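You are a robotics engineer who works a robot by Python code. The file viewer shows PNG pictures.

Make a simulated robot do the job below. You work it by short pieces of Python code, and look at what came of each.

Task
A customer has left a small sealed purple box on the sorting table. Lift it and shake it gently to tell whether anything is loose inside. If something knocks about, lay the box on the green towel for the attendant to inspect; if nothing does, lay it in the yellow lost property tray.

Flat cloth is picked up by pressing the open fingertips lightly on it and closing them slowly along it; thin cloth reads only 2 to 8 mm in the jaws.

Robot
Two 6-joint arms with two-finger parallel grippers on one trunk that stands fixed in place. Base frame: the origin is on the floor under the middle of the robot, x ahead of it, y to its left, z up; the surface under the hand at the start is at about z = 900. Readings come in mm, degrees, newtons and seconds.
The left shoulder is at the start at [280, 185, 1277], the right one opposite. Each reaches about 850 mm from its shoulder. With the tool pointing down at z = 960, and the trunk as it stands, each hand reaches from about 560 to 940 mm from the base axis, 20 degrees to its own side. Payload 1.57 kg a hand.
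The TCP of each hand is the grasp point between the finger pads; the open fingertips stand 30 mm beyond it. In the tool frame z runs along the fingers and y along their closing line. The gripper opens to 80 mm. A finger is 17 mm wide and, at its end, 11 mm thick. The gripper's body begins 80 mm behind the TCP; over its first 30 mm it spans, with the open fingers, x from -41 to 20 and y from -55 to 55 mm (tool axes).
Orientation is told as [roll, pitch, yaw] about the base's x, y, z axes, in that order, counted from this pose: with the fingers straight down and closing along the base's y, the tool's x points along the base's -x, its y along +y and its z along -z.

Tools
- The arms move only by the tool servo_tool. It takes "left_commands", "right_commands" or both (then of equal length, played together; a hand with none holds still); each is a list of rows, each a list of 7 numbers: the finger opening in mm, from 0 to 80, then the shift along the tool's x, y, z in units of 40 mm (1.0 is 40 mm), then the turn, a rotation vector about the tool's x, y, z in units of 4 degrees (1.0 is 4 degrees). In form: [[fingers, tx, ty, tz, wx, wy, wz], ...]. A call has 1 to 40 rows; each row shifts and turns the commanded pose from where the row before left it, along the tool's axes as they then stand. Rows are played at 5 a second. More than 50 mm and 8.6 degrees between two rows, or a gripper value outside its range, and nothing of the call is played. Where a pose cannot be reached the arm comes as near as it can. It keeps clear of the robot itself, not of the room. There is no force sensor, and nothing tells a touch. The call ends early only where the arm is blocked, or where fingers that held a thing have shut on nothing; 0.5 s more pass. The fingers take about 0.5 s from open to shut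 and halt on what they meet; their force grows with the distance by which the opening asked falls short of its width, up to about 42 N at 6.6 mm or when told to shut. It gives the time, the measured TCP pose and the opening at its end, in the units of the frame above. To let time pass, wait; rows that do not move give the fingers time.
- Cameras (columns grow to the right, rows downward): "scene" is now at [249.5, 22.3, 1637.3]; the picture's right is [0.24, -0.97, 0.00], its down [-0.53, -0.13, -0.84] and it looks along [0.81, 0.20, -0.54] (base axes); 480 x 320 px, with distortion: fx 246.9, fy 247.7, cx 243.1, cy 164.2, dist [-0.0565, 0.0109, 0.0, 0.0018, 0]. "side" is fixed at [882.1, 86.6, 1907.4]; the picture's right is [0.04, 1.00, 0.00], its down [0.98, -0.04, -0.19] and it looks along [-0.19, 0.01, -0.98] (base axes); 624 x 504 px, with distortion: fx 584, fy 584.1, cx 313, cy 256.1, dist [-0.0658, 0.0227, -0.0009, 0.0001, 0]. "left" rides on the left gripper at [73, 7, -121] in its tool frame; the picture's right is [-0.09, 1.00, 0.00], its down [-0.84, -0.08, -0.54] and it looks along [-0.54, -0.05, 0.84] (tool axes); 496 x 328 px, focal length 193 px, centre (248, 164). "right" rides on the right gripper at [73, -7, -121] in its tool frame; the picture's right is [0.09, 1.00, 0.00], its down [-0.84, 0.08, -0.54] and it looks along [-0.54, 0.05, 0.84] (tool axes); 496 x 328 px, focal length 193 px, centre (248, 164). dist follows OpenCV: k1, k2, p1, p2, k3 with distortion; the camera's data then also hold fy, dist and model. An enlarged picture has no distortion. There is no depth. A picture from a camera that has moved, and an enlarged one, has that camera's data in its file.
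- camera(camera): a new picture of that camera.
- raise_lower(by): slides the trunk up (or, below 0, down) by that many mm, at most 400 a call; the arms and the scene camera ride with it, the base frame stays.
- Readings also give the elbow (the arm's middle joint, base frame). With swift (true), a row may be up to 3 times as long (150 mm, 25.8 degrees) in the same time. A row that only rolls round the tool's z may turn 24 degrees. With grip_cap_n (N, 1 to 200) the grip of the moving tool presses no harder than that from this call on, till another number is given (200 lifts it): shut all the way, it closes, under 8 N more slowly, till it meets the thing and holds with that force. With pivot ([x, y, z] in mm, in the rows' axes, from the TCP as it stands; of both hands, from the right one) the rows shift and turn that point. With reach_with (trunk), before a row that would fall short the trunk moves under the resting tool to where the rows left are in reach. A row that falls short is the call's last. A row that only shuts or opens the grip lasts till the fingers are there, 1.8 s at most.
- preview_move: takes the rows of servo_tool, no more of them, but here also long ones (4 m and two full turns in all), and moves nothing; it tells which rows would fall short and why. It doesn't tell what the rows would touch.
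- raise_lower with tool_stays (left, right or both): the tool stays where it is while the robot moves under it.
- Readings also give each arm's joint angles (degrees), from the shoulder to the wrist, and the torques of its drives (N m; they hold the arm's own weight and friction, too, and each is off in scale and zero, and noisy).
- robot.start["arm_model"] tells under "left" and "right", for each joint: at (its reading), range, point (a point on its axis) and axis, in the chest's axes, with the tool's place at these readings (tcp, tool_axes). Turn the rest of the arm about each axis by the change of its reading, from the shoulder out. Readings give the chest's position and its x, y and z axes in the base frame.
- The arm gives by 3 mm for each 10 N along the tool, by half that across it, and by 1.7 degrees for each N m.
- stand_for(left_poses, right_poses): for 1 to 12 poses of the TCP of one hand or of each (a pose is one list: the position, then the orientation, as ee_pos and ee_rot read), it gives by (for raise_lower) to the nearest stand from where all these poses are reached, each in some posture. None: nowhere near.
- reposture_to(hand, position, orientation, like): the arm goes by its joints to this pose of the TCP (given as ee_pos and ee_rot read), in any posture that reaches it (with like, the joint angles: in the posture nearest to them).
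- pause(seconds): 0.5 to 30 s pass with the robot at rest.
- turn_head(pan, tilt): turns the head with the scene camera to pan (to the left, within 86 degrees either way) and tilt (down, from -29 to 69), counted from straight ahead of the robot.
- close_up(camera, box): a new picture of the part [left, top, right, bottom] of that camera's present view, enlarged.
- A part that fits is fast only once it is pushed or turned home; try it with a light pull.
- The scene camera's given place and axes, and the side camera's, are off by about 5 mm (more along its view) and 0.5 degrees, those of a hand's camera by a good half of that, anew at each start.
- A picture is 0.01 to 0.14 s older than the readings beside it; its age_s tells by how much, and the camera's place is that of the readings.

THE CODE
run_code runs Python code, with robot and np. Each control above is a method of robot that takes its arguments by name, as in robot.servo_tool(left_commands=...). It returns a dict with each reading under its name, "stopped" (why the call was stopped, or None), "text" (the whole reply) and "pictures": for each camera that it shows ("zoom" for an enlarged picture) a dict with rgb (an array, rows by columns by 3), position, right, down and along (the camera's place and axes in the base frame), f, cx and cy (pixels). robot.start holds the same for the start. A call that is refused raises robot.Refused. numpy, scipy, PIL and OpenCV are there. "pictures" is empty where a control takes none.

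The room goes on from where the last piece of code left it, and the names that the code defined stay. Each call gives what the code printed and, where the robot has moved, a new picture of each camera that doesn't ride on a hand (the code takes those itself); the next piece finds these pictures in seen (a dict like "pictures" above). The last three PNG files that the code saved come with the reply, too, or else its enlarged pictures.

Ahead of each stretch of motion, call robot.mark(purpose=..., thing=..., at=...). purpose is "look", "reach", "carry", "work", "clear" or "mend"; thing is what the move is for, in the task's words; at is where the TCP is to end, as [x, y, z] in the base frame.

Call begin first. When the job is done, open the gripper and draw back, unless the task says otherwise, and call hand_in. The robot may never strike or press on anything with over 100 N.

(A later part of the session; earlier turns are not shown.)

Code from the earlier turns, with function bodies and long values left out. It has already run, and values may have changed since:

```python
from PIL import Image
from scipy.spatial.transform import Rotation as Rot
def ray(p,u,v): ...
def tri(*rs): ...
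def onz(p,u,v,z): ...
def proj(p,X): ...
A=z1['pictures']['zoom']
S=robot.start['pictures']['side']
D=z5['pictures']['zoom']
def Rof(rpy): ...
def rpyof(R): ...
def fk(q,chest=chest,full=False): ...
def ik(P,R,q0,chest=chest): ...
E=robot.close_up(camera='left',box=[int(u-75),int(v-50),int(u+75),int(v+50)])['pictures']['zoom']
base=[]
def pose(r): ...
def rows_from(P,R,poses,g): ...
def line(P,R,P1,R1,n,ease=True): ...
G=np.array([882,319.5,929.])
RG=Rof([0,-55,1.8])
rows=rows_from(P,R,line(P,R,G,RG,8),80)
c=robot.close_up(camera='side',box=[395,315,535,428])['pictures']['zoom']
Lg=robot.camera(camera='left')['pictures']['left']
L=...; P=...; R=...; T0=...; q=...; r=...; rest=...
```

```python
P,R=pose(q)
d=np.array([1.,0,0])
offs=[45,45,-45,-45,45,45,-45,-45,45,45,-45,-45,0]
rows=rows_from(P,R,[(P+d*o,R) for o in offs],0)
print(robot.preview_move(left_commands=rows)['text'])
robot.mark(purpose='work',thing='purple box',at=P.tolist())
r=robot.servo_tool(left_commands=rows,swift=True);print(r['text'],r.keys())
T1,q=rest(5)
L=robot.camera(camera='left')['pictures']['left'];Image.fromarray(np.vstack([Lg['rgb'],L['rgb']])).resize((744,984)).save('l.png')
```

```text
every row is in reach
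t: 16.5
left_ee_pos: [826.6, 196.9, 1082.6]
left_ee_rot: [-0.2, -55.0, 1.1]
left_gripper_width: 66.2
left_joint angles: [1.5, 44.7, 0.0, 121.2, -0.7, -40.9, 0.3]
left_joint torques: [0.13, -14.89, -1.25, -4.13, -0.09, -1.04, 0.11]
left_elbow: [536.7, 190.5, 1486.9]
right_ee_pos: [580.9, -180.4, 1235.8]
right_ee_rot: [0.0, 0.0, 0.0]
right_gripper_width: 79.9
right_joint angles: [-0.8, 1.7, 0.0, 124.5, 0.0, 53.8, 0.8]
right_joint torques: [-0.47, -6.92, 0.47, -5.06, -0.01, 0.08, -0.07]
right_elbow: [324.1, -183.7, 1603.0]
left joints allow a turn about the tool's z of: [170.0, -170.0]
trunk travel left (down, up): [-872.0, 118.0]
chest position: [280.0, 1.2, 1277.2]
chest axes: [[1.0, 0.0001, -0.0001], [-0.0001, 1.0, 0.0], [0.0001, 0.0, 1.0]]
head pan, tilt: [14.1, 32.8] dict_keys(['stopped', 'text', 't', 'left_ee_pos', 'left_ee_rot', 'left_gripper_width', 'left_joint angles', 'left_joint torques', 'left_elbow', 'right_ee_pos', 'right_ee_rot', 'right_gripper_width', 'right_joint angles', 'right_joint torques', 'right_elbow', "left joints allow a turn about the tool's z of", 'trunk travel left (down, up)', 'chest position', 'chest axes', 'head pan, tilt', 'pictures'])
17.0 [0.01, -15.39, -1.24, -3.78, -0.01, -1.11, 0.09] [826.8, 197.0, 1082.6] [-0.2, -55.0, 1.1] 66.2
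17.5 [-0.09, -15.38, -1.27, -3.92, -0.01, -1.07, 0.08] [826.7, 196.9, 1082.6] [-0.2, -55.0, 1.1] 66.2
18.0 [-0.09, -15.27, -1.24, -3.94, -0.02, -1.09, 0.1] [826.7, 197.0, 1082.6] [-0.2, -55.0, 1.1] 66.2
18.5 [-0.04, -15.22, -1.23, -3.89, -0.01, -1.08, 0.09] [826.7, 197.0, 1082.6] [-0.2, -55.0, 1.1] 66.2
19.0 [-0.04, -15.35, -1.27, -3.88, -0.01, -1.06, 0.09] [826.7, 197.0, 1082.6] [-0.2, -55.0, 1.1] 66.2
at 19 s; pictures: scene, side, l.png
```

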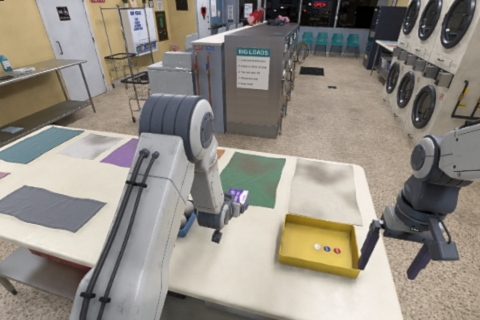

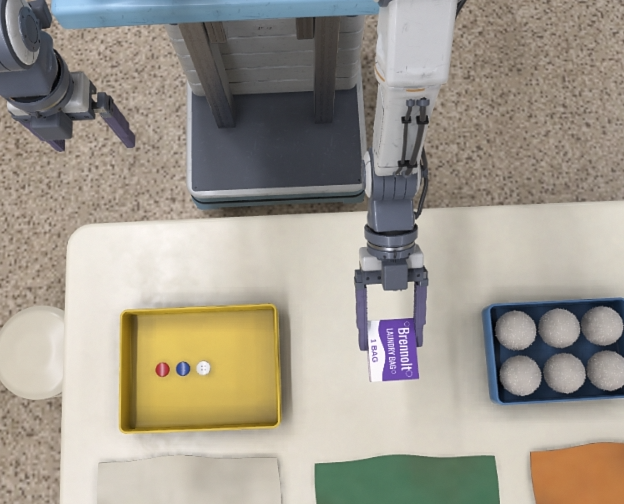

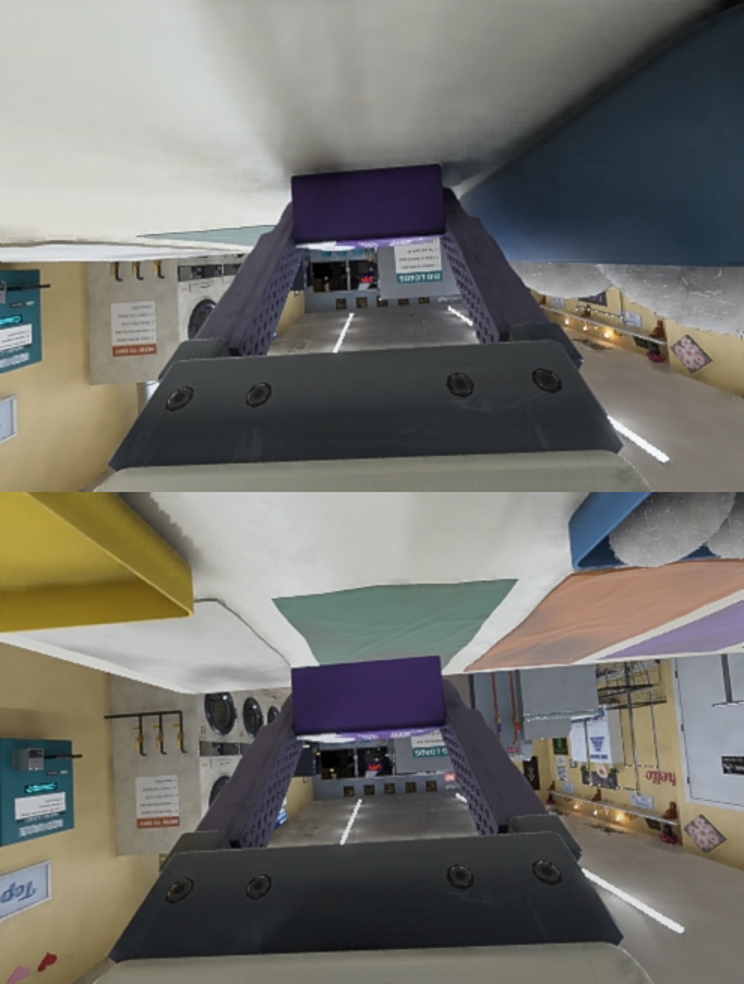

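```python
import time
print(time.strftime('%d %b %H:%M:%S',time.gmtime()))
np.set_printoptions(precision=4,suppress=True,linewidth=160)
DATA={}
def meas(name,n):
    T=[];Q=[];O=[];TR=[]
    for i in range(n):
        q=robot.pause(seconds=0.5);T.append(q['left_joint torques']);Q.append(q['left_joint angles']);O.append(q['left_ee_rot']);TR.append(q['right_joint torques'])
    T=np.array(T);DATA[name]=dict(T=T,Q=np.array(Q),O=np.array(O),TR=np.array(TR),q=q)
    print(name,q['t'],q['left_ee_pos'],q['left_ee_rot'],np.mean(Q,0),q['left_gripper_width'])
    print('  mean',T[1:].mean(0));print('  se  ',T[1:].std(0)/np.sqrt(n-2))
    return q
q=meas('L0',30)
print(DATA['L0']['T'][:,4:].T);print(DATA['L0']['TR'][:,4:].T)
print(np.corrcoef(DATA['L0']['T'].T))
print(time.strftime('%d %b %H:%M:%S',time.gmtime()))
```

```text
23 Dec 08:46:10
L0 34.3 [826.8, 197.0, 1082.6] [-0.2, -55.0, 1.1] [  1.5  44.7   0.  121.2  -0.8 -40.9   0.3] 66.2
  mean [ -0.0166 -15.2672  -1.2555  -3.9097  -0.01    -1.0714   0.0928]
  se   [0.0064 0.0081 0.0058 0.0058 0.0007 0.0016 0.0008]
[[-0.01 -0.01 -0.01 -0.01 -0.01 -0.01 -0.01 -0.01 -0.01 -0.01 -0.01  0.   -0.01 -0.01 -0.01 -0.01 -0.01 -0.01 -0.01 -0.01  0.   -0.01 -0.01 -0.01 -0.01 -0.01
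  -0.02 -0.01 -0.02 -0.01]
 [-1.07 -1.07 -1.06 -1.07 -1.06 -1.05 -1.06 -1.07 -1.07 -1.06 -1.07 -1.07 -1.07 -1.07 -1.07 -1.07 -1.07 -1.07 -1.08 -1.08 -1.08 -1.08 -1.08 -1.08 -1.07 -1.09
  -1.09 -1.07 -1.07 -1.07]
 [ 0.1   0.1   0.09  0.1   0.09  0.09  0.1   0.1   0.1   0.09  0.09  0.1   0.09  0.1   0.09  0.09  0.1   0.09  0.09  0.09  0.09  0.09  0.09  0.09  0.09  0.09
   0.09  0.09  0.09  0.09]]
[[-0.02 -0.02 -0.01 -0.02 -0.01 -0.02 -0.03 -0.01 -0.02  0.01 -0.02 -0.02 -0.02  0.   -0.02 -0.01 -0.03 -0.02 -0.01 -0.01 -0.01 -0.01 -0.02  0.   -0.03  0.
  -0.02 -0.01 -0.01 -0.03]
 [ 0.1   0.11  0.11  0.08  0.11  0.09  0.12  0.11  0.11  0.1   0.1   0.1   0.11  0.1   0.09  0.1   0.11  0.11  0.1   0.1   0.11  0.1   0.09  0.1   0.1   0.11
   0.09  0.1   0.11  0.08]
 [-0.05 -0.06 -0.07 -0.05 -0.04 -0.06 -0.05 -0.06 -0.04 -0.05 -0.05 -0.04 -0.05 -0.05 -0.06 -0.06 -0.06 -0.06 -0.05 -0.06 -0.04 -0.06 -0.06 -0.08 -0.06 -0.03
  -0.06 -0.05 -0.04 -0.06]]
[[ 1.      0.0215  0.3467 -0.072  -0.0774 -0.1277 -0.3125]
 [ 0.0215  1.     -0.1219  0.2598 -0.1295  0.0404  0.1376]
 [ 0.3467 -0.1219  1.     -0.0945  0.0914  0.0359 -0.0704]
 [-0.072   0.2598 -0.0945  1.     -0.27   -0.139  -0.1099]
 [-0.0774 -0.1295  0.0914 -0.27    1.      0.1079  0.1992]
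 [-0.1277  0.0404  0.0359 -0.139   0.1079  1.      0.1892]
 [-0.3125  0.1376 -0.0704 -0.1099  0.1992  0.1892  1.    ]]
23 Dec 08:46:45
at 34 s; pictures: scene, side
```

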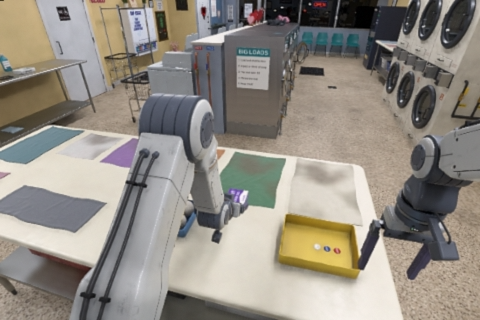

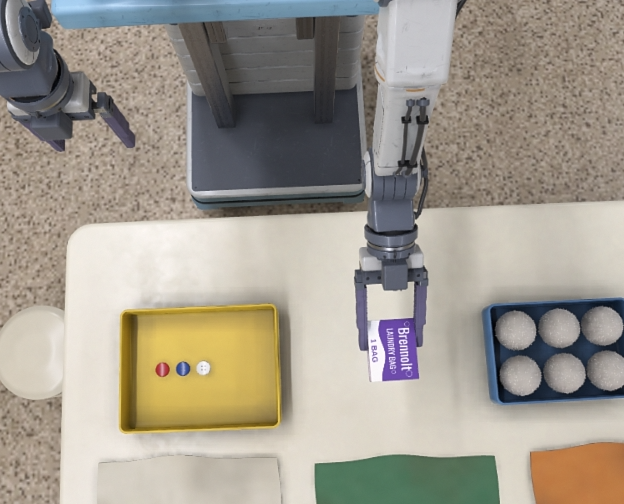

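```python
P,R=pose(q);W=P-225*R[:,2];YAW=1.5
def tp(t,phi):
    R=Rof([0,-t,YAW])@Rot.from_euler('z',phi,degrees=True).as_matrix()
    return W+225*R[:,2],R
def rock(q,a,b,n,start=None):
    P,R=start if start is not None else pose(q)
    ps=[tp(*(np.array(a)+(np.array(b,float)-a)*(1-np.cos(np.pi*i/n))/2)) for i in range(1,n+1)]
    rows=rows_from(P,R,ps,0)
    pv=robot.preview_move(left_commands=rows)['text']
    assert 'every row' in pv,pv
    robot.mark(purpose='work',thing='purple box',at=ps[-1][0].tolist())
    r=robot.servo_tool(left_commands=rows,swift=True)
    print('moved',r['t'],r['stopped'],r['left_joint angles'],r['left_joint torques'],r['left_gripper_width'])
    return r
r=rock(q,(55,0),(45,100),8);q=meas('A',14)
r=rock(q,(45,100),(51,6),9);q=meas('A1',24)
L=robot.camera(camera='left')['pictures']['left'];Image.fromarray(np.vstack([Lg['rgb'],L['rgb']])).resize((744,984)).save('l.png')
for k in ('A','A1'): print(DATA[k]['T'][:,4:].T)
```

```text
moved 36.4 None [1.0, 45.3, 0.0, 120.1, 0.9, -30.4, -100.2] [0.39, -14.8, -1.25, -3.51, -0.09, -1.04, 0.04] 66.2
A 43.5 [805.1, 195.8, 1050.0] [44.6, 7.0, -95.4] [   1.    45.4    0.   120.1    0.8  -30.5 -100.1] 66.2
  mean [ -0.0192 -15.3038  -1.2715  -3.8254  -0.0177  -0.9315   0.0808]
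  se   [0.0075 0.0092 0.0061 0.0077 0.0017 0.0015 0.0018]
moved 45.8 None [1.9, 44.6, 0.0, 121.0, -1.0, -36.4, -5.6] [0.12, -15.65, -1.26, -3.74, -0.08, -0.92, 0.13] 66.2
A1 58.0 [816.9, 199.5, 1070.4] [7.3, -50.4, -8.3] [  1.8     44.6      0.     121.      -1.     -36.4     -5.6958] 66.2
  mean [ -0.0204 -15.2204  -1.2639  -3.8957  -0.0074  -1.0117   0.0926]
  se   [0.004  0.0103 0.0056 0.0052 0.0021 0.0021 0.0013]
[[-0.01 -0.02 -0.02 -0.01 -0.03 -0.01 -0.01 -0.02 -0.02 -0.01 -0.02 -0.02 -0.02 -0.02]
 [-0.94 -0.93 -0.93 -0.94 -0.93 -0.94 -0.93 -0.93 -0.93 -0.93 -0.92 -0.93 -0.94 -0.93]
 [ 0.11  0.08  0.08  0.09  0.08  0.08  0.09  0.08  0.08  0.07  0.09  0.08  0.08  0.07]]
[[ 0.   -0.03 -0.01  0.   -0.01 -0.01 -0.01  0.01  0.01 -0.01 -0.02  0.01  0.   -0.01 -0.02 -0.01  0.    0.   -0.01 -0.01  0.   -0.01 -0.01 -0.02]
 [-1.   -1.02 -1.   -1.01 -1.   -1.   -1.02 -1.02 -1.01 -1.03 -1.01 -1.   -1.03 -1.   -1.01 -1.01 -1.03 -1.   -1.01 -1.   -1.02 -1.02 -1.01 -1.01]
 [ 0.05  0.08  0.09  0.1   0.09  0.09  0.09  0.1   0.09  0.09  0.09  0.09  0.09  0.1   0.09  0.1   0.09  0.09  0.09  0.09  0.09  0.1   0.09  0.11]]
at 58 s; pictures: scene, side, l.png
```

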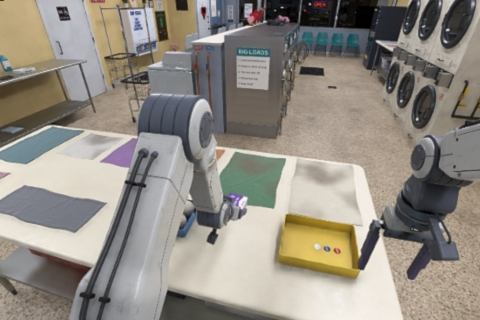

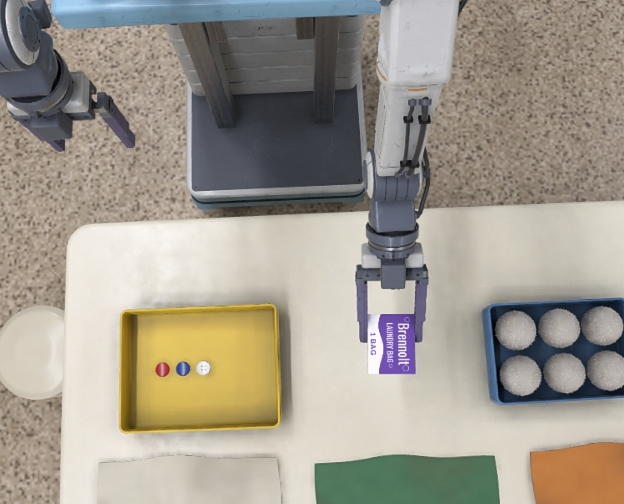

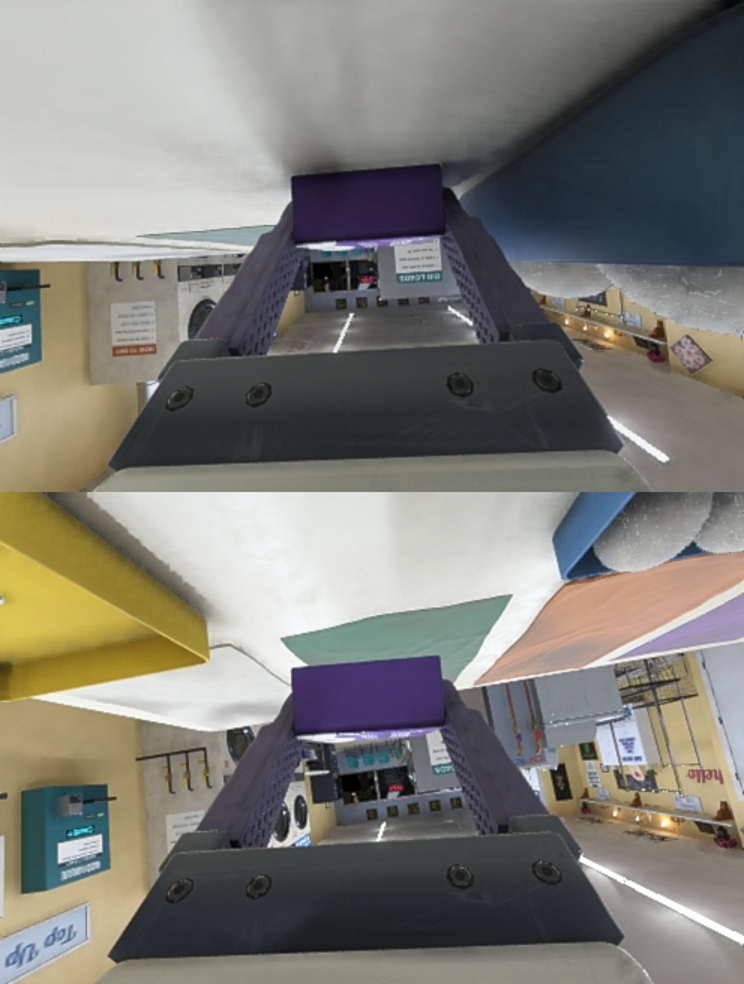

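```python
r=rock(q,(51,6),(110,-45),8);q=meas('B',24)
r=rock(q,(110,-45),(59,-6),8);q=meas('B1',30)
L=robot.camera(camera='left')['pictures']['left'];Image.fromarray(np.vstack([Lg['rgb'],L['rgb']])).resize((744,984)).save('l.png')
for k in ('B','B1'): print(DATA[k]['T'][:,4:].T)
def summ():
    for k,dd in DATA.items():
        R=Rof(dd['O'][2:].mean(0));g=R.T@[0,0,-1];t=np.degrees(np.arccos(g[2]));m=dd['T'][2:].mean(0)
        print(k,'g',g,'t %.2f'%t,'J5,6,7',m[4:],'J6/sin %.4f'%(m[5]/np.sin(np.radians(t))))
summ()
```

```text
moved 60.2 None [1.5, 44.6, 0.0, 121.5, 0.0, -96.2, 44.8] [-0.17, -15.07, -1.21, -4.38, 0.06, -1.34, 0.11] 66.2
B 72.4 [852.6, 200.2, 1288.9] [-117.4, -41.8, 110.5] [  1.5     44.6      0.     121.5      0.1    -96.2     44.7042] 66.2
  mean [ -0.0535 -15.4083  -1.2587  -4.0557  -0.0052  -1.247    0.1043]
  se   [0.0057 0.0094 0.0052 0.005  0.0015 0.0023 0.0012]
moved 74.5 None [1.1, 44.7, 0.0, 121.0, 0.5, -44.5, 5.9] [0.4, -15.8, -1.26, -4.27, -0.09, -1.05, 0.05] 66.2
B1 89.8 [834.6, 197.3, 1096.3] [-10.0, -58.2, 13.2] [  1.2     44.7      0.     120.9967   0.5    -44.5      5.9   ] 66.2
  mean [ -0.0217 -15.3372  -1.2503  -3.9738  -0.0097  -1.121    0.0921]
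  se   [0.0058 0.0102 0.0038 0.004  0.0014 0.0016 0.0012]
[[-0.01 -0.01  0.01  0.    0.    0.    0.   -0.02  0.   -0.01  0.   -0.01  0.   -0.01 -0.02  0.   -0.01 -0.01  0.   -0.01  0.    0.   -0.01 -0.01]
 [-1.2  -1.24 -1.25 -1.23 -1.25 -1.25 -1.26 -1.23 -1.26 -1.25 -1.26 -1.24 -1.26 -1.25 -1.25 -1.23 -1.26 -1.24 -1.26 -1.25 -1.25 -1.23 -1.25 -1.23]
 [ 0.08  0.1   0.11  0.11  0.11  0.1   0.1   0.11  0.11  0.1   0.11  0.11  0.11  0.1   0.1   0.11  0.1   0.11  0.1   0.11  0.09  0.1   0.1   0.1 ]]
[[ 0.01 -0.01 -0.02 -0.01 -0.01 -0.01 -0.01 -0.02 -0.01 -0.01  0.    0.   -0.02 -0.02 -0.01 -0.01  0.   -0.01 -0.01 -0.02 -0.01 -0.01 -0.01  0.01  0.   -0.01
  -0.02 -0.01  0.   -0.01]
 [-1.2  -1.12 -1.13 -1.12 -1.11 -1.12 -1.13 -1.12 -1.12 -1.12 -1.12 -1.12 -1.13 -1.12 -1.11 -1.13 -1.12 -1.11 -1.15 -1.12 -1.12 -1.12 -1.13 -1.12 -1.11 -1.12
  -1.11 -1.12 -1.11 -1.13]
 [ 0.11  0.09  0.1   0.09  0.09  0.1   0.09  0.09  0.09  0.08  0.1   0.09  0.1   0.09  0.09  0.09  0.09  0.09  0.09  0.1   0.09  0.08  0.09  0.09  0.1   0.1
   0.1   0.09  0.08  0.1 ]]
L0 g [0.8192 0.002  0.5736] t 55.00 J5,6,7 [-0.01   -1.0714  0.0925] J6/sin -1.3080
A g [-0.1219 -0.6969  0.7067] t 45.03 J5,6,7 [-0.0175 -0.9317  0.0808] J6/sin -1.3169
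A1 g [ 0.7705 -0.081   0.6323] t 50.78 J5,6,7 [-0.0064 -1.0114  0.0932] J6/sin -1.3054
B g [ 0.6665  0.6618 -0.3431] t 110.06 J5,6,7 [-0.005  -1.2473  0.1045] J6/sin -1.3279
B1 g [0.8499 0.0915 0.519 ] t 58.74 J5,6,7 [-0.0096 -1.1211  0.0921] J6/sin -1.3115
at 90 s; pictures: scene, side, l.png
```

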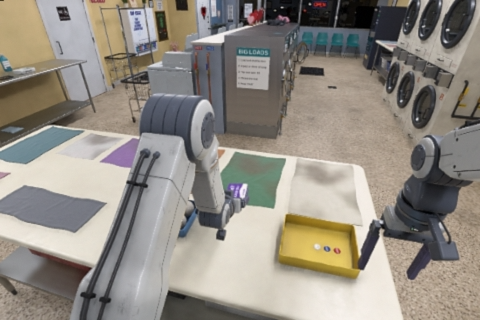

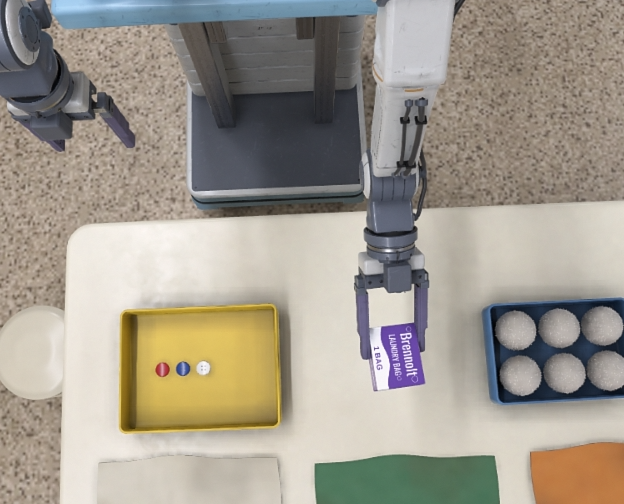

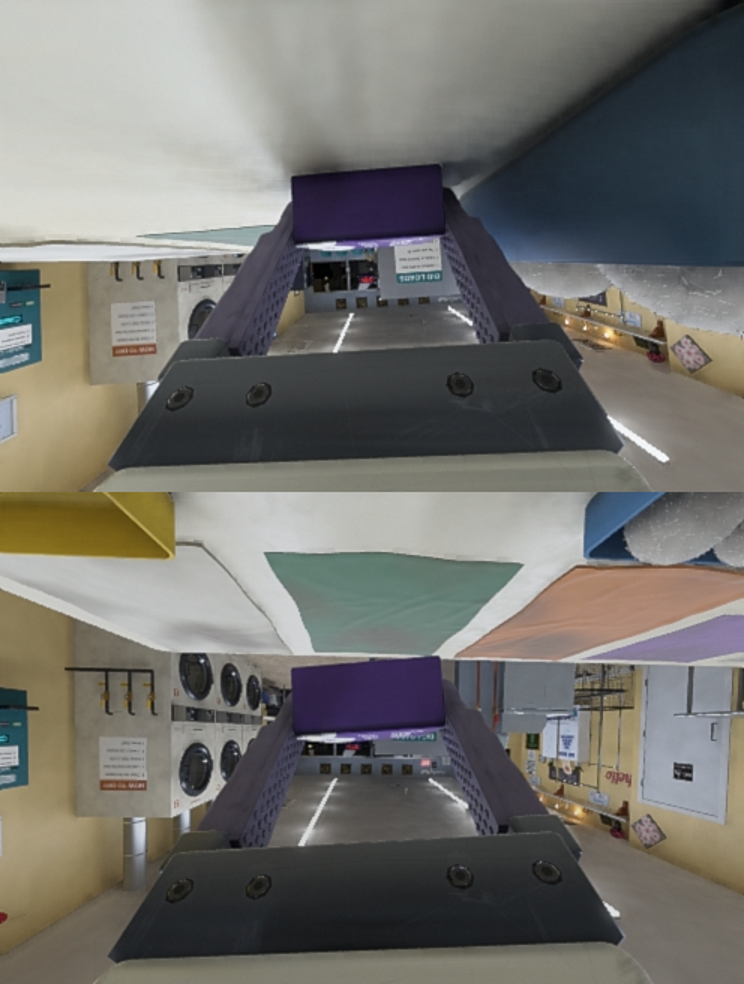

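```python
q=meas('B1b',80)
print(DATA['B1b']['T'][:,4:].reshape(4,20,3).mean(1))
def fit(states,verbose=True):
    # unknowns: o5,o6,o7, Mx,My,Mz, dx, dy  (first moments times g in the tool frame)
    ex=np.array([-np.cos(np.radians(55)),0,np.sin(np.radians(55))]);ey=np.array([0,1.,0])
    X=[];y=[];w=[];lab=[]
    for k,(sx,sy) in states.items():
        dd=DATA[k];R=Rof(dd['O'][2:].mean(0));_,_,ax,_=fk(dd['Q'][2:].mean(0),full=True);T=dd['T'][2:]
        for j in (4,5,6):
            tq=lambda c:-ax[j]@np.cross(R@c,[0,0,-1.])
            row=[j==4,j==5,j==6]+[tq(c) for c in np.eye(3)]+[sx*tq(ex),sy*tq(ey)]
            X.append(row);y.append(T[:,j].mean());w.append(1/np.hypot(T[:,j].std()/np.sqrt(len(T)-1),0.0008 if j==5 else 0.0003));lab.append((k,j+1))
    X=np.array(X,float);y=np.array(y);w=np.array(w)
    for cols in ([0,1,2,3,4,5],[0,1,2,3,4,5,6,7]):
        Xw=X[:,cols]*w[:,None];b=np.linalg.lstsq(Xw,y*w,rcond=None)[0];res=y*w-Xw@b
        print('b ',b);print('se',np.sqrt(np.diag(np.linalg.inv(Xw.T@Xw))));print('chi2 %.1f dof %d'%(res@res,len(y)-len(cols)));print(res.reshape(-1,3).T.round(1))
ST={'A':(1,-1),'A1':(1,-1),'B':(-1,1),'B1':(-1,1),'B1b':(-1,1)}
fit(ST)
```

```text
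B1b 130.6 [834.6, 197.3, 1096.3] [-10.0, -58.2, 13.2] [  1.2  44.7   0.  121.    0.5 -44.5   5.9] 66.2
  mean [ -0.0228 -15.3408  -1.2566  -3.9763  -0.0105  -1.1203   0.0932]
  se   [0.0037 0.0053 0.0032 0.0019 0.0009 0.0009 0.0009]
[[-0.011  -1.119   0.094 ]
 [-0.0095 -1.1195  0.0915]
 [-0.011  -1.122   0.0925]
 [-0.0095 -1.1205  0.0945]]
b  [-0.009   0.0288  0.0921  0.0146  0.0016  1.3536]
se [0.0007 0.0108 0.0014 0.0014 0.0018 0.013 ]
chi2 24.0 dof 9
[[-1.3  0.2  0.9  0.5 -0.2]
 [ 0.1 -0.2 -0.3 -0.2  0.3]
 [-0.3  3.9  0.2 -1.9 -1.5]]
b  [-0.0085  0.0136  0.0932  0.0169  0.0007  1.337  -0.0002  0.0042]
se [0.0008 0.0146 0.0017 0.0015 0.002  0.0181 0.0017 0.0009]
chi2 3.3 dof 7
[[-1.1 -0.6  0.7  0.6  0.1]
 [ 0.1 -0.1  0.1 -0.3  0.1]
 [ 0.4  0.1  0.  -0.6  0.2]]
at 131 s; pictures: scene, side
```

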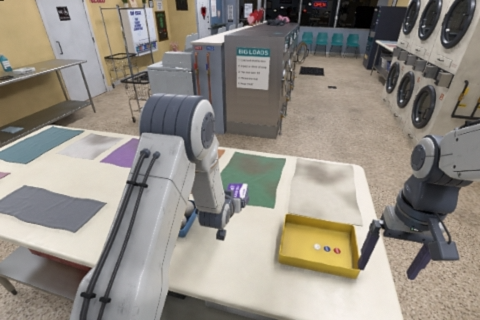

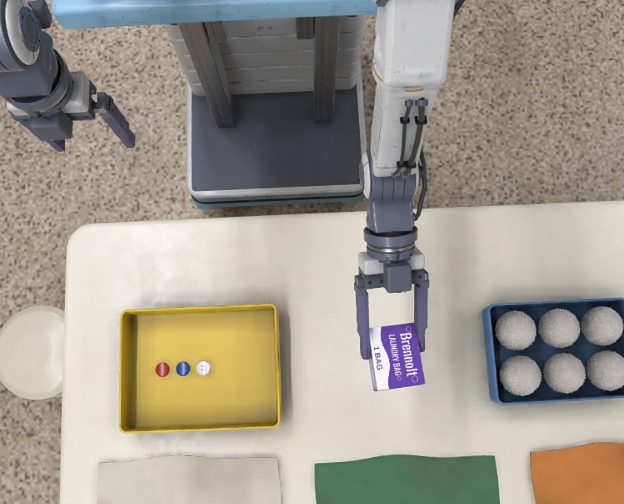

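```python
def fit(states,sets=([0,1,2,3,4],[0,1,2,3,4,5,6])):
    # unknowns: o6,o7, Mx,My,Mz, dx, dy, dz
    ex=np.array([-np.cos(np.radians(55)),0,np.sin(np.radians(55))]);ey=np.array([0,1.,0]);ez=np.array([-ex[2],0,ex[0]])
    X=[];y=[];w=[]
    for k,s in states.items():
        sx,sy,sz=(list(s)+[0])[:3]
        dd=DATA[k];R=Rof(dd['O'][2:].mean(0));_,Rf,ax,_=fk(dd['Q'][2:].mean(0),full=True);T=dd['T'][2:]
        ax=(R@Rf.T@ax.T).T;ax[6]=-R[:,2]
        for j in (5,6):
            tq=lambda c:-ax[j]@np.cross(R@c,[0,0,-1.])
            X.append([j==5,j==6]+[tq(c) for c in np.eye(3)]+[sx*tq(ex),sy*tq(ey),sz*tq(ez)]);y.append(T[:,j].mean());w.append(1/np.hypot(T[:,j].std()/np.sqrt(len(T)-1),0.0008 if j==5 else 0.0003))
    X=np.array(X,float);y=np.array(y);w=np.array(w)
    for cols in sets:
        Xw=X[:,cols]*w[:,None];b=np.linalg.lstsq(Xw,y*w,rcond=None)[0];res=y*w-Xw@b
        print('b ',b);print('se',np.sqrt(np.diag(np.linalg.inv(Xw.T@Xw))));print('chi2 %.1f dof %d'%(res@res,len(y)-len(cols)));print(res.reshape(-1,2).T.round(1))
fit(ST)
T=DATA['B1b']['T']
for j in (4,5,6):
    x=T[:,j]-T[:,j].mean();print(j+1,x.std(),[round(float(np.mean(x[k:]*x[:-k])/x.var()),2) for k in (1,2,3,4)])
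print(np.array(base).mean(0),T0[1:].mean(0),T1[1:].mean(0))
for k,dd in DATA.items(): print(k,dd['TR'][2:,4:].mean(0),dd['TR'][2:,4:].std(0),dd['T'][2:].std(0))
```

```text
b  [0.0284 0.0928 0.0168 0.0007 1.3542]
se [0.0109 0.0015 0.0014 0.0019 0.0131]
chi2 6.8 dof 5
[[ 0.3 -0.5  0.2 -0.3  0.2]
 [-0.2  1.8  0.8 -1.3 -0.8]]
b  [ 0.0233  0.093   0.0178 -0.0001  1.3491  0.0005  0.0021]
se [0.0148 0.0017 0.0016 0.0021 0.0183 0.0017 0.0009]
chi2 1.5 dof 3
[[ 0.3 -0.1  0.5 -0.5 -0. ]
 [ 0.1 -0.1  0.7 -0.7  0.1]]
5 0.008058380730643097 [-0.04, -0.22, -0.08, -0.22]
6 0.008212033852828355 [-0.06, -0.02, 0.06, -0.2]
7 0.007515608757778709 [-0.06, -0.21, -0.33, -0.05]
[  0.014 -16.288  -1.26   -3.038   0.02   -0.912   0.09 ] [ -0.0075 -15.385   -1.2625  -3.955   -0.01    -1.0825   0.0925] [ -0.065  -15.305   -1.2525  -3.9075  -0.0125  -1.075    0.09  ]
L0 [-0.0146  0.1014 -0.0536] [0.0098 0.0095 0.0104] [0.0296 0.0432 0.0298 0.03   0.0038 0.0087 0.0043]
A [-0.0192  0.1042 -0.0508] [0.0086 0.0104 0.0049] [0.024  0.0264 0.0212 0.0269 0.006  0.0055 0.0064]
A1 [-0.0168  0.1055 -0.0541] [0.0082 0.0089 0.0111] [0.0192 0.0417 0.0267 0.0248 0.0088 0.0101 0.0055]
B [-0.0159  0.1041 -0.0559] [0.0083 0.0083 0.0089] [0.027  0.0174 0.0251 0.0238 0.0072 0.0109 0.0058]
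B1 [-0.0171  0.1036 -0.0536] [0.0092 0.0072 0.0085] [0.0312 0.0428 0.0202 0.0216 0.0073 0.0086 0.0062]
B1b [-0.0169  0.1024 -0.0541] [0.0087 0.0088 0.0091] [0.0325 0.047  0.0282 0.0169 0.0078 0.0083 0.0076]
at 131 s; pictures: none, as the robot has not moved
```

```python
P,R=pose(q)
def arc(a,b,n): return [tp(*(np.array(a)+(np.array(b,float)-a)*(1-np.cos(np.pi*i/n))/2)) for i in range(1,n+1)]
Pa,Ra=tp(45,80)
ex=np.array([-np.cos(np.radians(55)),0,np.sin(np.radians(55))])
d=-Ra@(0.5*ex-0.866*np.array([0,1.,0]));print(d)
ps=arc((59,-6),(45,80),7)+[(Pa+d*o,Ra) for o in (75,0,75,0,75,0,75,0,0)]+arc((45,80),(51,6),8)
rows=rows_from(P,R,ps,0)
pv=robot.preview_move(left_commands=rows)['text'];print(pv);assert 'every row' in pv
robot.mark(purpose='work',thing='purple box',at=ps[-1][0].tolist())
r=robot.servo_tool(left_commands=rows,swift=True);print(r['text'])
q=meas('A2',130)
print(DATA['A2']['T'][10:,4:].reshape(6,20,3).mean(1))
ST['A2']=(1,-1);fit(ST);summ()
L=robot.camera(camera='left')['pictures']['left'];Image.fromarray(np.vstack([Lg['rgb'],L['rgb']])).resize((744,984)).save('l.png')
```

```text
[0.2668 0.4399 0.8575]
every row is in reach
t: 135.9
left_ee_pos: [819.8, 200.9, 1068.7]
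left_ee_rot: [7.7, -51.0, -8.3]
left_gripper_width: 66.2
left_joint angles: [1.7, 45.2, 0.0, 120.7, -0.3, -37.2, -6.0]
left_joint torques: [0.37, -15.81, -1.29, -3.61, 0.02, -1.11, 0.14]
left_elbow: [535.6, 193.2, 1484.0]
right_ee_pos: [580.9, -180.6, 1235.7]
right_ee_rot: [0.0, 0.0, 0.0]
right_gripper_width: 79.9
right_joint angles: [-0.8, 1.7, 0.0, 124.5, 0.0, 53.8, 0.8]
right_joint torques: [-0.39, -6.86, 0.43, -5.22, -0.03, 0.11, -0.06]
right_elbow: [324.1, -183.7, 1603.0]
left joints allow a turn about the tool's z of: [160.0, -170.0]
trunk travel left (down, up): [-872.0, 118.0]
chest position: [280.0, 1.2, 1277.1]
chest axes: [[1.0, 0.0, -0.0001], [0.0, 1.0, 0.0], [0.0001, 0.0, 1.0]]
head pan, tilt: [14.1, 32.8]
A2 202.2 [819.7, 201.0, 1068.9] [7.5, -51.0, -8.4] [  1.7  45.1   0.  120.7  -0.3 -37.2  -6. ] 66.2
  mean [ -0.0241 -15.2971  -1.2562  -3.8776  -0.0091  -1.0225   0.0933]
  se   [0.003  0.0038 0.0024 0.0024 0.0006 0.0009 0.0005]
[[-0.008  -1.021   0.094 ]
 [-0.01   -1.022   0.094 ]
 [-0.008  -1.0245  0.092 ]
 [-0.01   -1.0235  0.0935]
 [-0.009  -1.022   0.0935]
 [-0.009  -1.0215  0.0925]]
b  [ 0.0186  0.0929  0.0149 -0.0008  1.3425]
se [0.0097 0.0014 0.0013 0.0018 0.0119]
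chi2 17.5 dof 7
[[ 0.4  0.3 -0.6  0.1  0.8 -1.1]
 [-0.8  0.7  0.9 -2.3 -2.1  1.9]]
b  [ 0.0265  0.0924  0.0173 -0.0009  1.3538  0.0015  0.0021]
se [0.0136 0.0014 0.0014 0.0018 0.0166 0.0011 0.0006]
chi2 2.2 dof 5
[[ 0.3  0.6  0.6 -0.5 -0.1 -0.4]
 [ 0.2 -0.1  0.7 -0.7  0.1  0. ]]
L0 g [0.8192 0.002  0.5736] t 55.00 J5,6,7 [-0.01   -1.0714  0.0925] J6/sin -1.3080
A g [-0.1219 -0.6969  0.7067] t 45.03 J5,6,7 [-0.0175 -0.9317  0.0808] J6/sin -1.3169
A1 g [ 0.7705 -0.081   0.6323] t 50.78 J5,6,7 [-0.0064 -1.0114  0.0932] J6/sin -1.3054
B g [ 0.6665  0.6618 -0.3431] t 110.06 J5,6,7 [-0.005  -1.2473  0.1045] J6/sin -1.3279
B1 g [0.8499 0.0915 0.519 ] t 58.74 J5,6,7 [-0.0096 -1.1211  0.0921] J6/sin -1.3115
B1b g [0.8499 0.0915 0.519 ] t 58.74 J5,6,7 [-0.0105 -1.1203  0.0931] J6/sin -1.3105
A2 g [ 0.7771 -0.0821  0.6239] t 51.40 J5,6,7 [-0.0091 -1.0225  0.0934] J6/sin -1.3084
at 202 s; pictures: scene, side, l.png
```

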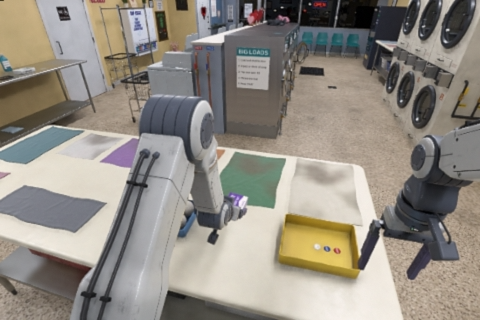

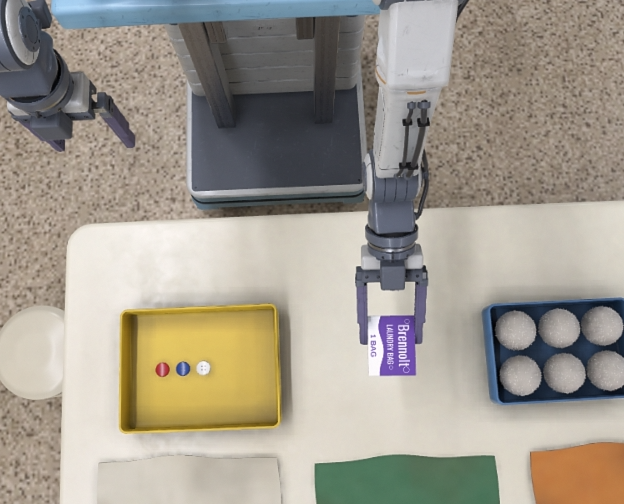

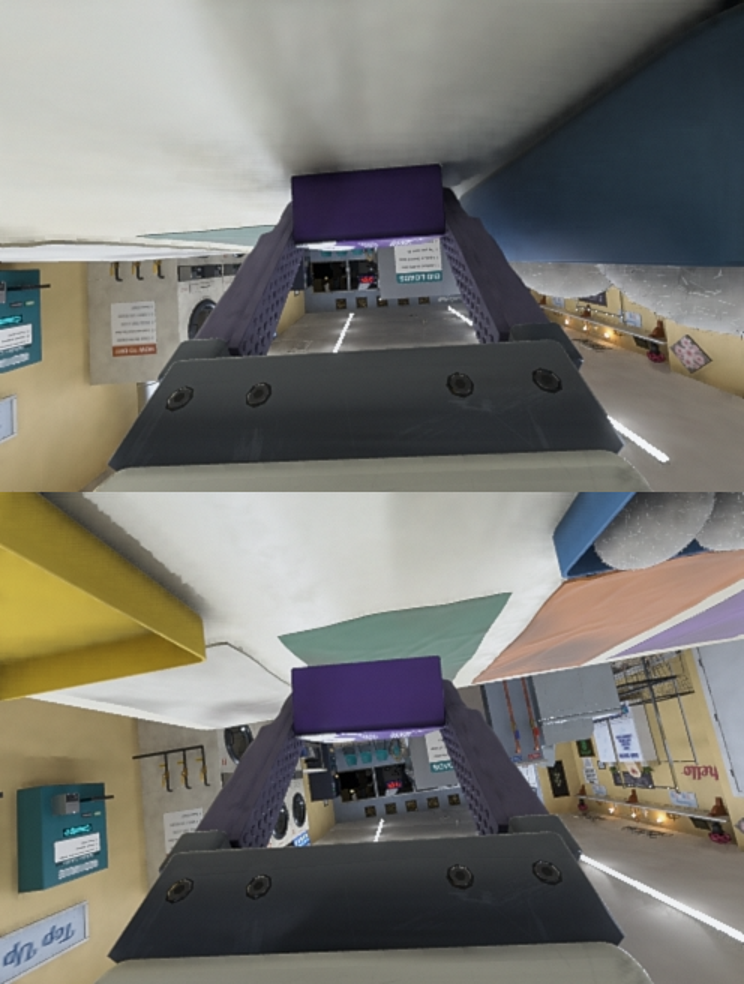

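```python
r=rock(q,(51,6),(47,14),3)
q=meas('A3',150)
print(DATA['A3']['T'][10:,4:].reshape(7,20,3).mean(1))
ST['A3']=(1,-1);print('--- as a shifted weight');fit(ST)
FR=dict(A=(-1,1),A1=(1,-1),B=(1,-1),B1=(-1,1),B1b=(-1,1),A2=(1,-1),A3=(-1,1));print('--- as friction');fit(FR,sets=([0,1,2,3,4,5,6],))
summ()
```

```text
moved 203.3 None [0.9, 44.5, 0.0, 121.0, 1.7, -32.4, -14.6] [-0.36, -15.64, -1.29, -3.63, 0.08, -0.86, 0.05] 66.2
A3 279.8 [807.2, 196.7, 1058.8] [14.4, -45.1, -17.9] [  0.9  44.5   0.  121.    1.7 -32.3 -14.6] 66.2
  mean [ -0.0213 -15.1657  -1.2558  -3.8405  -0.0177  -0.9496   0.0926]
  se   [0.0025 0.0038 0.0023 0.0024 0.0005 0.0003 0.0005]
[[-0.0175 -0.9505  0.0915]
 [-0.019  -0.95    0.095 ]
 [-0.016  -0.948   0.0935]
 [-0.018  -0.949   0.092 ]
 [-0.0165 -0.95    0.092 ]
 [-0.019  -0.9495  0.093 ]
 [-0.0175 -0.95    0.0915]]
--- as a shifted weight
b  [ 0.0268  0.094   0.0143 -0.0001  1.3517]
se [0.0073 0.0014 0.0012 0.0018 0.009 ]
chi2 23.8 dof 9
[[-0.2  0.  -0.4  0.1  0.8 -1.5  0.6]
 [-1.6  0.3  0.8 -2.6 -2.5  1.   1.8]]
b  [ 0.0323  0.093   0.0174 -0.0003  1.3606  0.0015  0.0023]
se [0.0122 0.0014 0.0014 0.0018 0.0151 0.0011 0.0006]
chi2 4.6 dof 7
[[-0.2  0.3  0.9 -0.5 -0.1 -0.8  0.6]
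 [-0.2 -0.4  0.6 -0.7  0.1 -0.7  1. ]]
--- as friction
b  [ 0.0271  0.094   0.014  -0.0001  1.3523  0.0009  0.0007]
se [0.0074 0.0014 0.0012 0.0018 0.0091 0.0006 0.0004]
chi2 19.4 dof 7
[[-0.2  0.5 -0.1 -0.2  0.4 -0.6  0.2]
 [-1.6 -0.2  0.8 -2.2 -1.9 -0.2  2.7]]
L0 g [0.8192 0.002  0.5736] t 55.00 J5,6,7 [-0.01   -1.0714  0.0925] J6/sin -1.3080
A g [-0.1219 -0.6969  0.7067] t 45.03 J5,6,7 [-0.0175 -0.9317  0.0808] J6/sin -1.3169
A1 g [ 0.7705 -0.081   0.6323] t 50.78 J5,6,7 [-0.0064 -1.0114  0.0932] J6/sin -1.3054
B g [ 0.6665  0.6618 -0.3431] t 110.06 J5,6,7 [-0.005  -1.2473  0.1045] J6/sin -1.3279
B1 g [0.8499 0.0915 0.519 ] t 58.74 J5,6,7 [-0.0096 -1.1211  0.0921] J6/sin -1.3115
B1b g [0.8499 0.0915 0.519 ] t 58.74 J5,6,7 [-0.0105 -1.1203  0.0931] J6/sin -1.3105
A2 g [ 0.7771 -0.0821  0.6239] t 51.40 J5,6,7 [-0.0091 -1.0225  0.0934] J6/sin -1.3084
A3 g [ 0.7083 -0.1755  0.6837] t 46.87 J5,6,7 [-0.0176 -0.9495  0.0926] J6/sin -1.3011
at 280 s; pictures: scene, side
```

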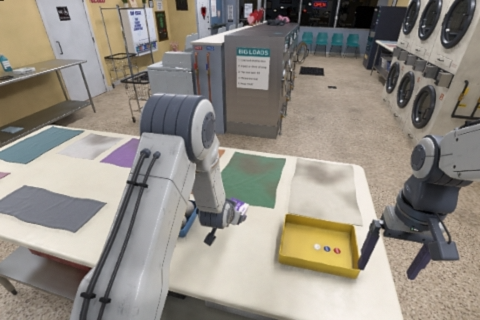

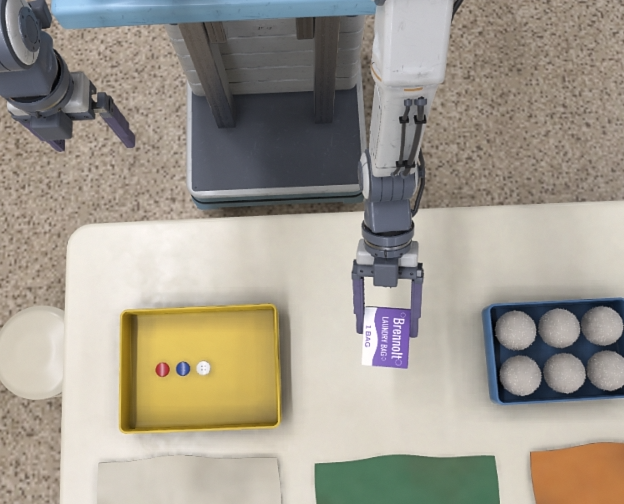

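```python
r=rock(q,(47,14),(58.8,-6),5)
q=meas('B2',150)
print(DATA['B2']['T'][10:,4:].reshape(7,20,3).mean(1))
print('--- stays on the first side');fit({**ST,'B2':(1,-1)})
print('--- rolls over');fit({**ST,'B2':(-1,1)},sets=([0,1,2,3,4,5,6],))
summ()
```

```text
moved 281.3 None [1.7, 44.8, 0.0, 121.2, -0.8, -44.8, 6.1] [-0.06, -15.78, -1.27, -3.95, 0.03, -1.02, 0.08] 66.2
B2 357.8 [833.6, 200.8, 1094.2] [-9.5, -58.3, 12.3] [  1.7     44.7993   0.     121.2     -0.7    -44.7      6.1   ] 66.2
  mean [ -0.0213 -15.3175  -1.2525  -3.9535  -0.0087  -1.1219   0.0921]
  se   [0.0028 0.0036 0.0022 0.002  0.0004 0.0009 0.0006]
[[-0.007  -1.122   0.093 ]
 [-0.009  -1.123   0.0925]
 [-0.0085 -1.121   0.092 ]
 [-0.0105 -1.1235  0.0925]
 [-0.008  -1.12    0.0935]
 [-0.0095 -1.1215  0.092 ]
 [-0.008  -1.1215  0.0905]]
--- stays on the first side
b  [0.0309 0.0947 0.0134 0.0017 1.356 ]
se [0.0068 0.0013 0.0011 0.0017 0.0083]
chi2 40.0 dof 11
[[-0.2  0.  -0.3  0.1  0.8 -1.5  0.6 -0. ]
 [-2.4  0.7  1.6 -1.9 -1.5  2.   2.5 -3.4]]
b  [0.0353 0.0945 0.0146 0.002  1.3619 0.0011 0.001 ]
se [0.0082 0.0013 0.0013 0.0017 0.01   0.0007 0.0005]
chi2 34.2 dof 9
[[-0.2  0.2  0.1 -0.6 -0.2 -1.2  0.6  0.9]
 [-2.   0.5  1.5 -0.9 -0.2  1.6  2.2 -4. ]]
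--- rolls over
b  [ 0.0319  0.0931  0.0175 -0.0001  1.3603  0.0013  0.0026]
se [0.0122 0.0014 0.0013 0.0017 0.0151 0.001  0.0004]
chi2 5.8 dof 9
[[-0.1  0.3  1.1 -0.3  0.2 -0.9  0.6 -0.6]
 [-0.1 -0.4  0.8 -0.4  0.5 -0.7  1.  -0.6]]
L0 g [0.8192 0.002  0.5736] t 55.00 J5,6,7 [-0.01   -1.0714  0.0925] J6/sin -1.3080
A g [-0.1219 -0.6969  0.7067] t 45.03 J5,6,7 [-0.0175 -0.9317  0.0808] J6/sin -1.3169
A1 g [ 0.7705 -0.081   0.6323] t 50.78 J5,6,7 [-0.0064 -1.0114  0.0932] J6/sin -1.3054
B g [ 0.6665  0.6618 -0.3431] t 110.06 J5,6,7 [-0.005  -1.2473  0.1045] J6/sin -1.3279
B1 g [0.8499 0.0915 0.519 ] t 58.74 J5,6,7 [-0.0096 -1.1211  0.0921] J6/sin -1.3115
B1b g [0.8499 0.0915 0.519 ] t 58.74 J5,6,7 [-0.0105 -1.1203  0.0931] J6/sin -1.3105
A2 g [ 0.7771 -0.0821  0.6239] t 51.40 J5,6,7 [-0.0091 -1.0225  0.0934] J6/sin -1.3084
A3 g [ 0.7083 -0.1755  0.6837] t 46.87 J5,6,7 [-0.0176 -0.9495  0.0926] J6/sin -1.3011
B2 g [0.8508 0.0867 0.5183] t 58.78 J5,6,7 [-0.0087 -1.1218  0.0922] J6/sin -1.3117
at 358 s; pictures: scene, side
```

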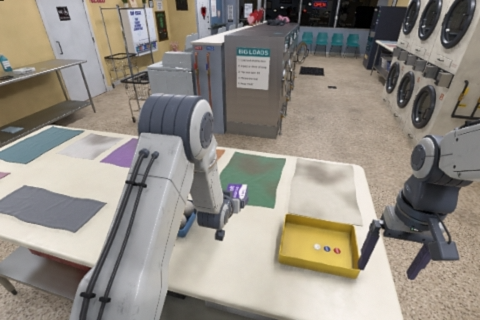

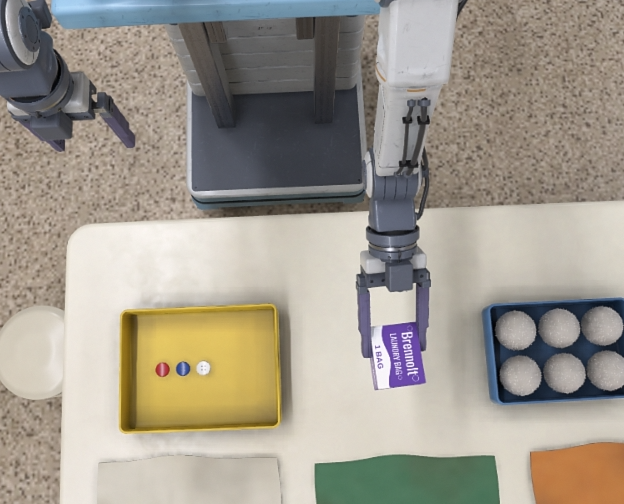

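```python
from collections import Counter
for k in ('L0','A','B','B1b','A2','A3','B2'):
    for j in (4,5,6):
        print(k,j+1,sorted(Counter(DATA[k]['T'][2:,j].round(2).tolist()).items()))
TR=np.vstack([d['TR'][2:] for d in DATA.values()])
for j in (4,5,6): print('R',j+1,sorted(Counter(TR[:,j].round(2).tolist()).items()))
for k,dd in DATA.items():
    R=Rof(dd['O'][2:].mean(0));_,Rf,ax,_=fk(dd['Q'][2:].mean(0),full=True)
    c=np.array([0.0175,0,1.36])
    print(k,'J5 meas %.4f +- %.4f'%(dd['T'][2:,4].mean(),dd['T'][2:,4].std()/np.sqrt(len(dd['T'])-2)),'fk %.4f'%(-ax[4]@np.cross(Rf@c,[0,0,-1.])),'pose %.4f'%(-ax[4]@np.cross(R@c,[0,0,-1.])),'dy coef %.2f'%(-ax[4]@np.cross(R@[0,1,0],[0,0,-1.])),np.degrees(Rot.from_matrix(R@Rf.T).as_rotvec()))
```

```text
L0 5 [(-0.02, 2), (-0.01, 24), (0.0, 2)]
L0 6 [(-1.09, 2), (-1.08, 6), (-1.07, 15), (-1.06, 4), (-1.05, 1)]
L0 7 [(0.09, 21), (0.1, 7)]
A 5 [(-0.03, 1), (-0.02, 7), (-0.01, 4)]
A 6 [(-0.94, 3), (-0.93, 8), (-0.92, 1)]
A 7 [(0.07, 2), (0.08, 7), (0.09, 3)]
B 5 [(-0.02, 2), (-0.01, 8), (0.0, 11), (0.01, 1)]
B 6 [(-1.26, 6), (-1.25, 9), (-1.24, 2), (-1.23, 5)]
B 7 [(0.09, 1), (0.1, 10), (0.11, 11)]
B1b 5 [(-0.03, 3), (-0.02, 15), (-0.01, 45), (0.0, 13), (0.01, 2)]
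B1b 6 [(-1.14, 4), (-1.13, 14), (-1.12, 42), (-1.11, 16), (-1.1, 2)]
B1b 7 [(0.08, 12), (0.09, 32), (0.1, 32), (0.11, 2)]
A2 5 [(-0.03, 2), (-0.02, 18), (-0.01, 76), (0.0, 30), (0.01, 2)]
A2 6 [(-1.05, 1), (-1.04, 13), (-1.03, 40), (-1.02, 46), (-1.01, 19), (-1.0, 9)]
A2 7 [(0.08, 3), (0.09, 79), (0.1, 46)]
A3 5 [(-0.03, 6), (-0.02, 107), (-0.01, 30), (0.0, 4), (0.01, 1)]
A3 6 [(-0.97, 2), (-0.96, 2), (-0.95, 131), (-0.94, 13)]
A3 7 [(0.08, 12), (0.09, 88), (0.1, 46), (0.11, 2)]
B2 5 [(-0.02, 4), (-0.01, 126), (0.0, 13), (0.01, 5)]
B2 6 [(-1.15, 3), (-1.14, 17), (-1.13, 32), (-1.12, 55), (-1.11, 34), (-1.1, 7)]
B2 7 [(0.08, 20), (0.09, 80), (0.1, 44), (0.11, 4)]
R 5 [(-0.04, 6), (-0.03, 80), (-0.02, 260), (-0.01, 221), (0.0, 44), (0.01, 2), (0.02, 1)]
R 6 [(0.08, 16), (0.09, 98), (0.1, 248), (0.11, 207), (0.12, 43), (0.13, 2)]
R 7 [(-0.08, 8), (-0.07, 55), (-0.06, 232), (-0.05, 228), (-0.04, 86), (-0.03, 5)]
L0 J5 meas -0.0100 +- 0.0007 fk 0.0031 pose 0.0031 dy coef -0.24 [-0.064   0.0018  0.0367]
A J5 meas -0.0175 +- 0.0017 fk -0.0067 pose -0.0070 dy coef 0.04 [ 0.0728 -0.0262 -0.0052]
A1 J5 meas -0.0064 +- 0.0019 fk 0.0031 pose 0.0026 dy coef -0.25 [-0.0162  0.019   0.1145]
B J5 meas -0.0050 +- 0.0015 fk 0.0025 pose 0.0034 dy coef -0.17 [-0.0695  0.0384 -0.1911]
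B1 J5 meas -0.0096 +- 0.0014 fk -0.0015 pose -0.0008 dy coef -0.25 [-0.0879  0.0633 -0.0814]
B1b J5 meas -0.0105 +- 0.0009 fk -0.0015 pose -0.0008 dy coef -0.25 [-0.0879  0.0633 -0.0814]
A2 J5 meas -0.0091 +- 0.0006 fk 0.0006 pose 0.0018 dy coef -0.24 [-0.0476  0.0071 -0.2187]
A3 J5 meas -0.0176 +- 0.0005 fk -0.0063 pose -0.0058 dy coef -0.24 [-0.0686 -0.0698 -0.0589]
B2 J5 meas -0.0087 +- 0.0004 fk 0.0033 pose 0.0031 dy coef -0.24 [ 0.0712 -0.0794  0.0036]
at 358 s; pictures: none, as the robot has not moved
```

```python
r=rock(q,(58.8,-6),(56.3,-1.5),3)
q=meas('B3',170)
print(DATA['B3']['T'][10:,4:].reshape(8,20,3).mean(1))
for j in (4,5,6): print(j+1,sorted(Counter(DATA['B3']['T'][2:,j].round(2).tolist()).items()))
```

```text
moved 358.8 None [1.0, 44.6, 0.0, 121.0, 1.1, -42.2, 1.3] [0.38, -14.87, -1.22, -3.7, -0.1, -1.18, 0.04] 66.2
B3 445.5 [830.1, 197.5, 1087.7] [-2.4, -56.5, 4.8] [  1.1  44.6   0.  121.1   1.  -42.2   1.3] 66.2
  mean [ -0.0173 -15.297   -1.2564  -3.9488  -0.013   -1.0931   0.0916]
  se   [0.0025 0.0033 0.0021 0.0014 0.0006 0.0007 0.0006]
[[-0.0135 -1.095   0.091 ]
 [-0.0135 -1.0915  0.0895]
 [-0.014  -1.0905  0.0905]
 [-0.0115 -1.0925  0.0915]
 [-0.0115 -1.094   0.091 ]
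 [-0.013  -1.096   0.092 ]
 [-0.0145 -1.0925  0.0955]
 [-0.013  -1.0925  0.091 ]]
5 [(-0.03, 15), (-0.02, 45), (-0.01, 83), (0.0, 24), (0.01, 1)]
6 [(-1.12, 2), (-1.11, 23), (-1.1, 26), (-1.09, 91), (-1.08, 26)]
7 [(0.08, 28), (0.09, 91), (0.1, 43), (0.11, 6)]
at 446 s; pictures: scene, side
```

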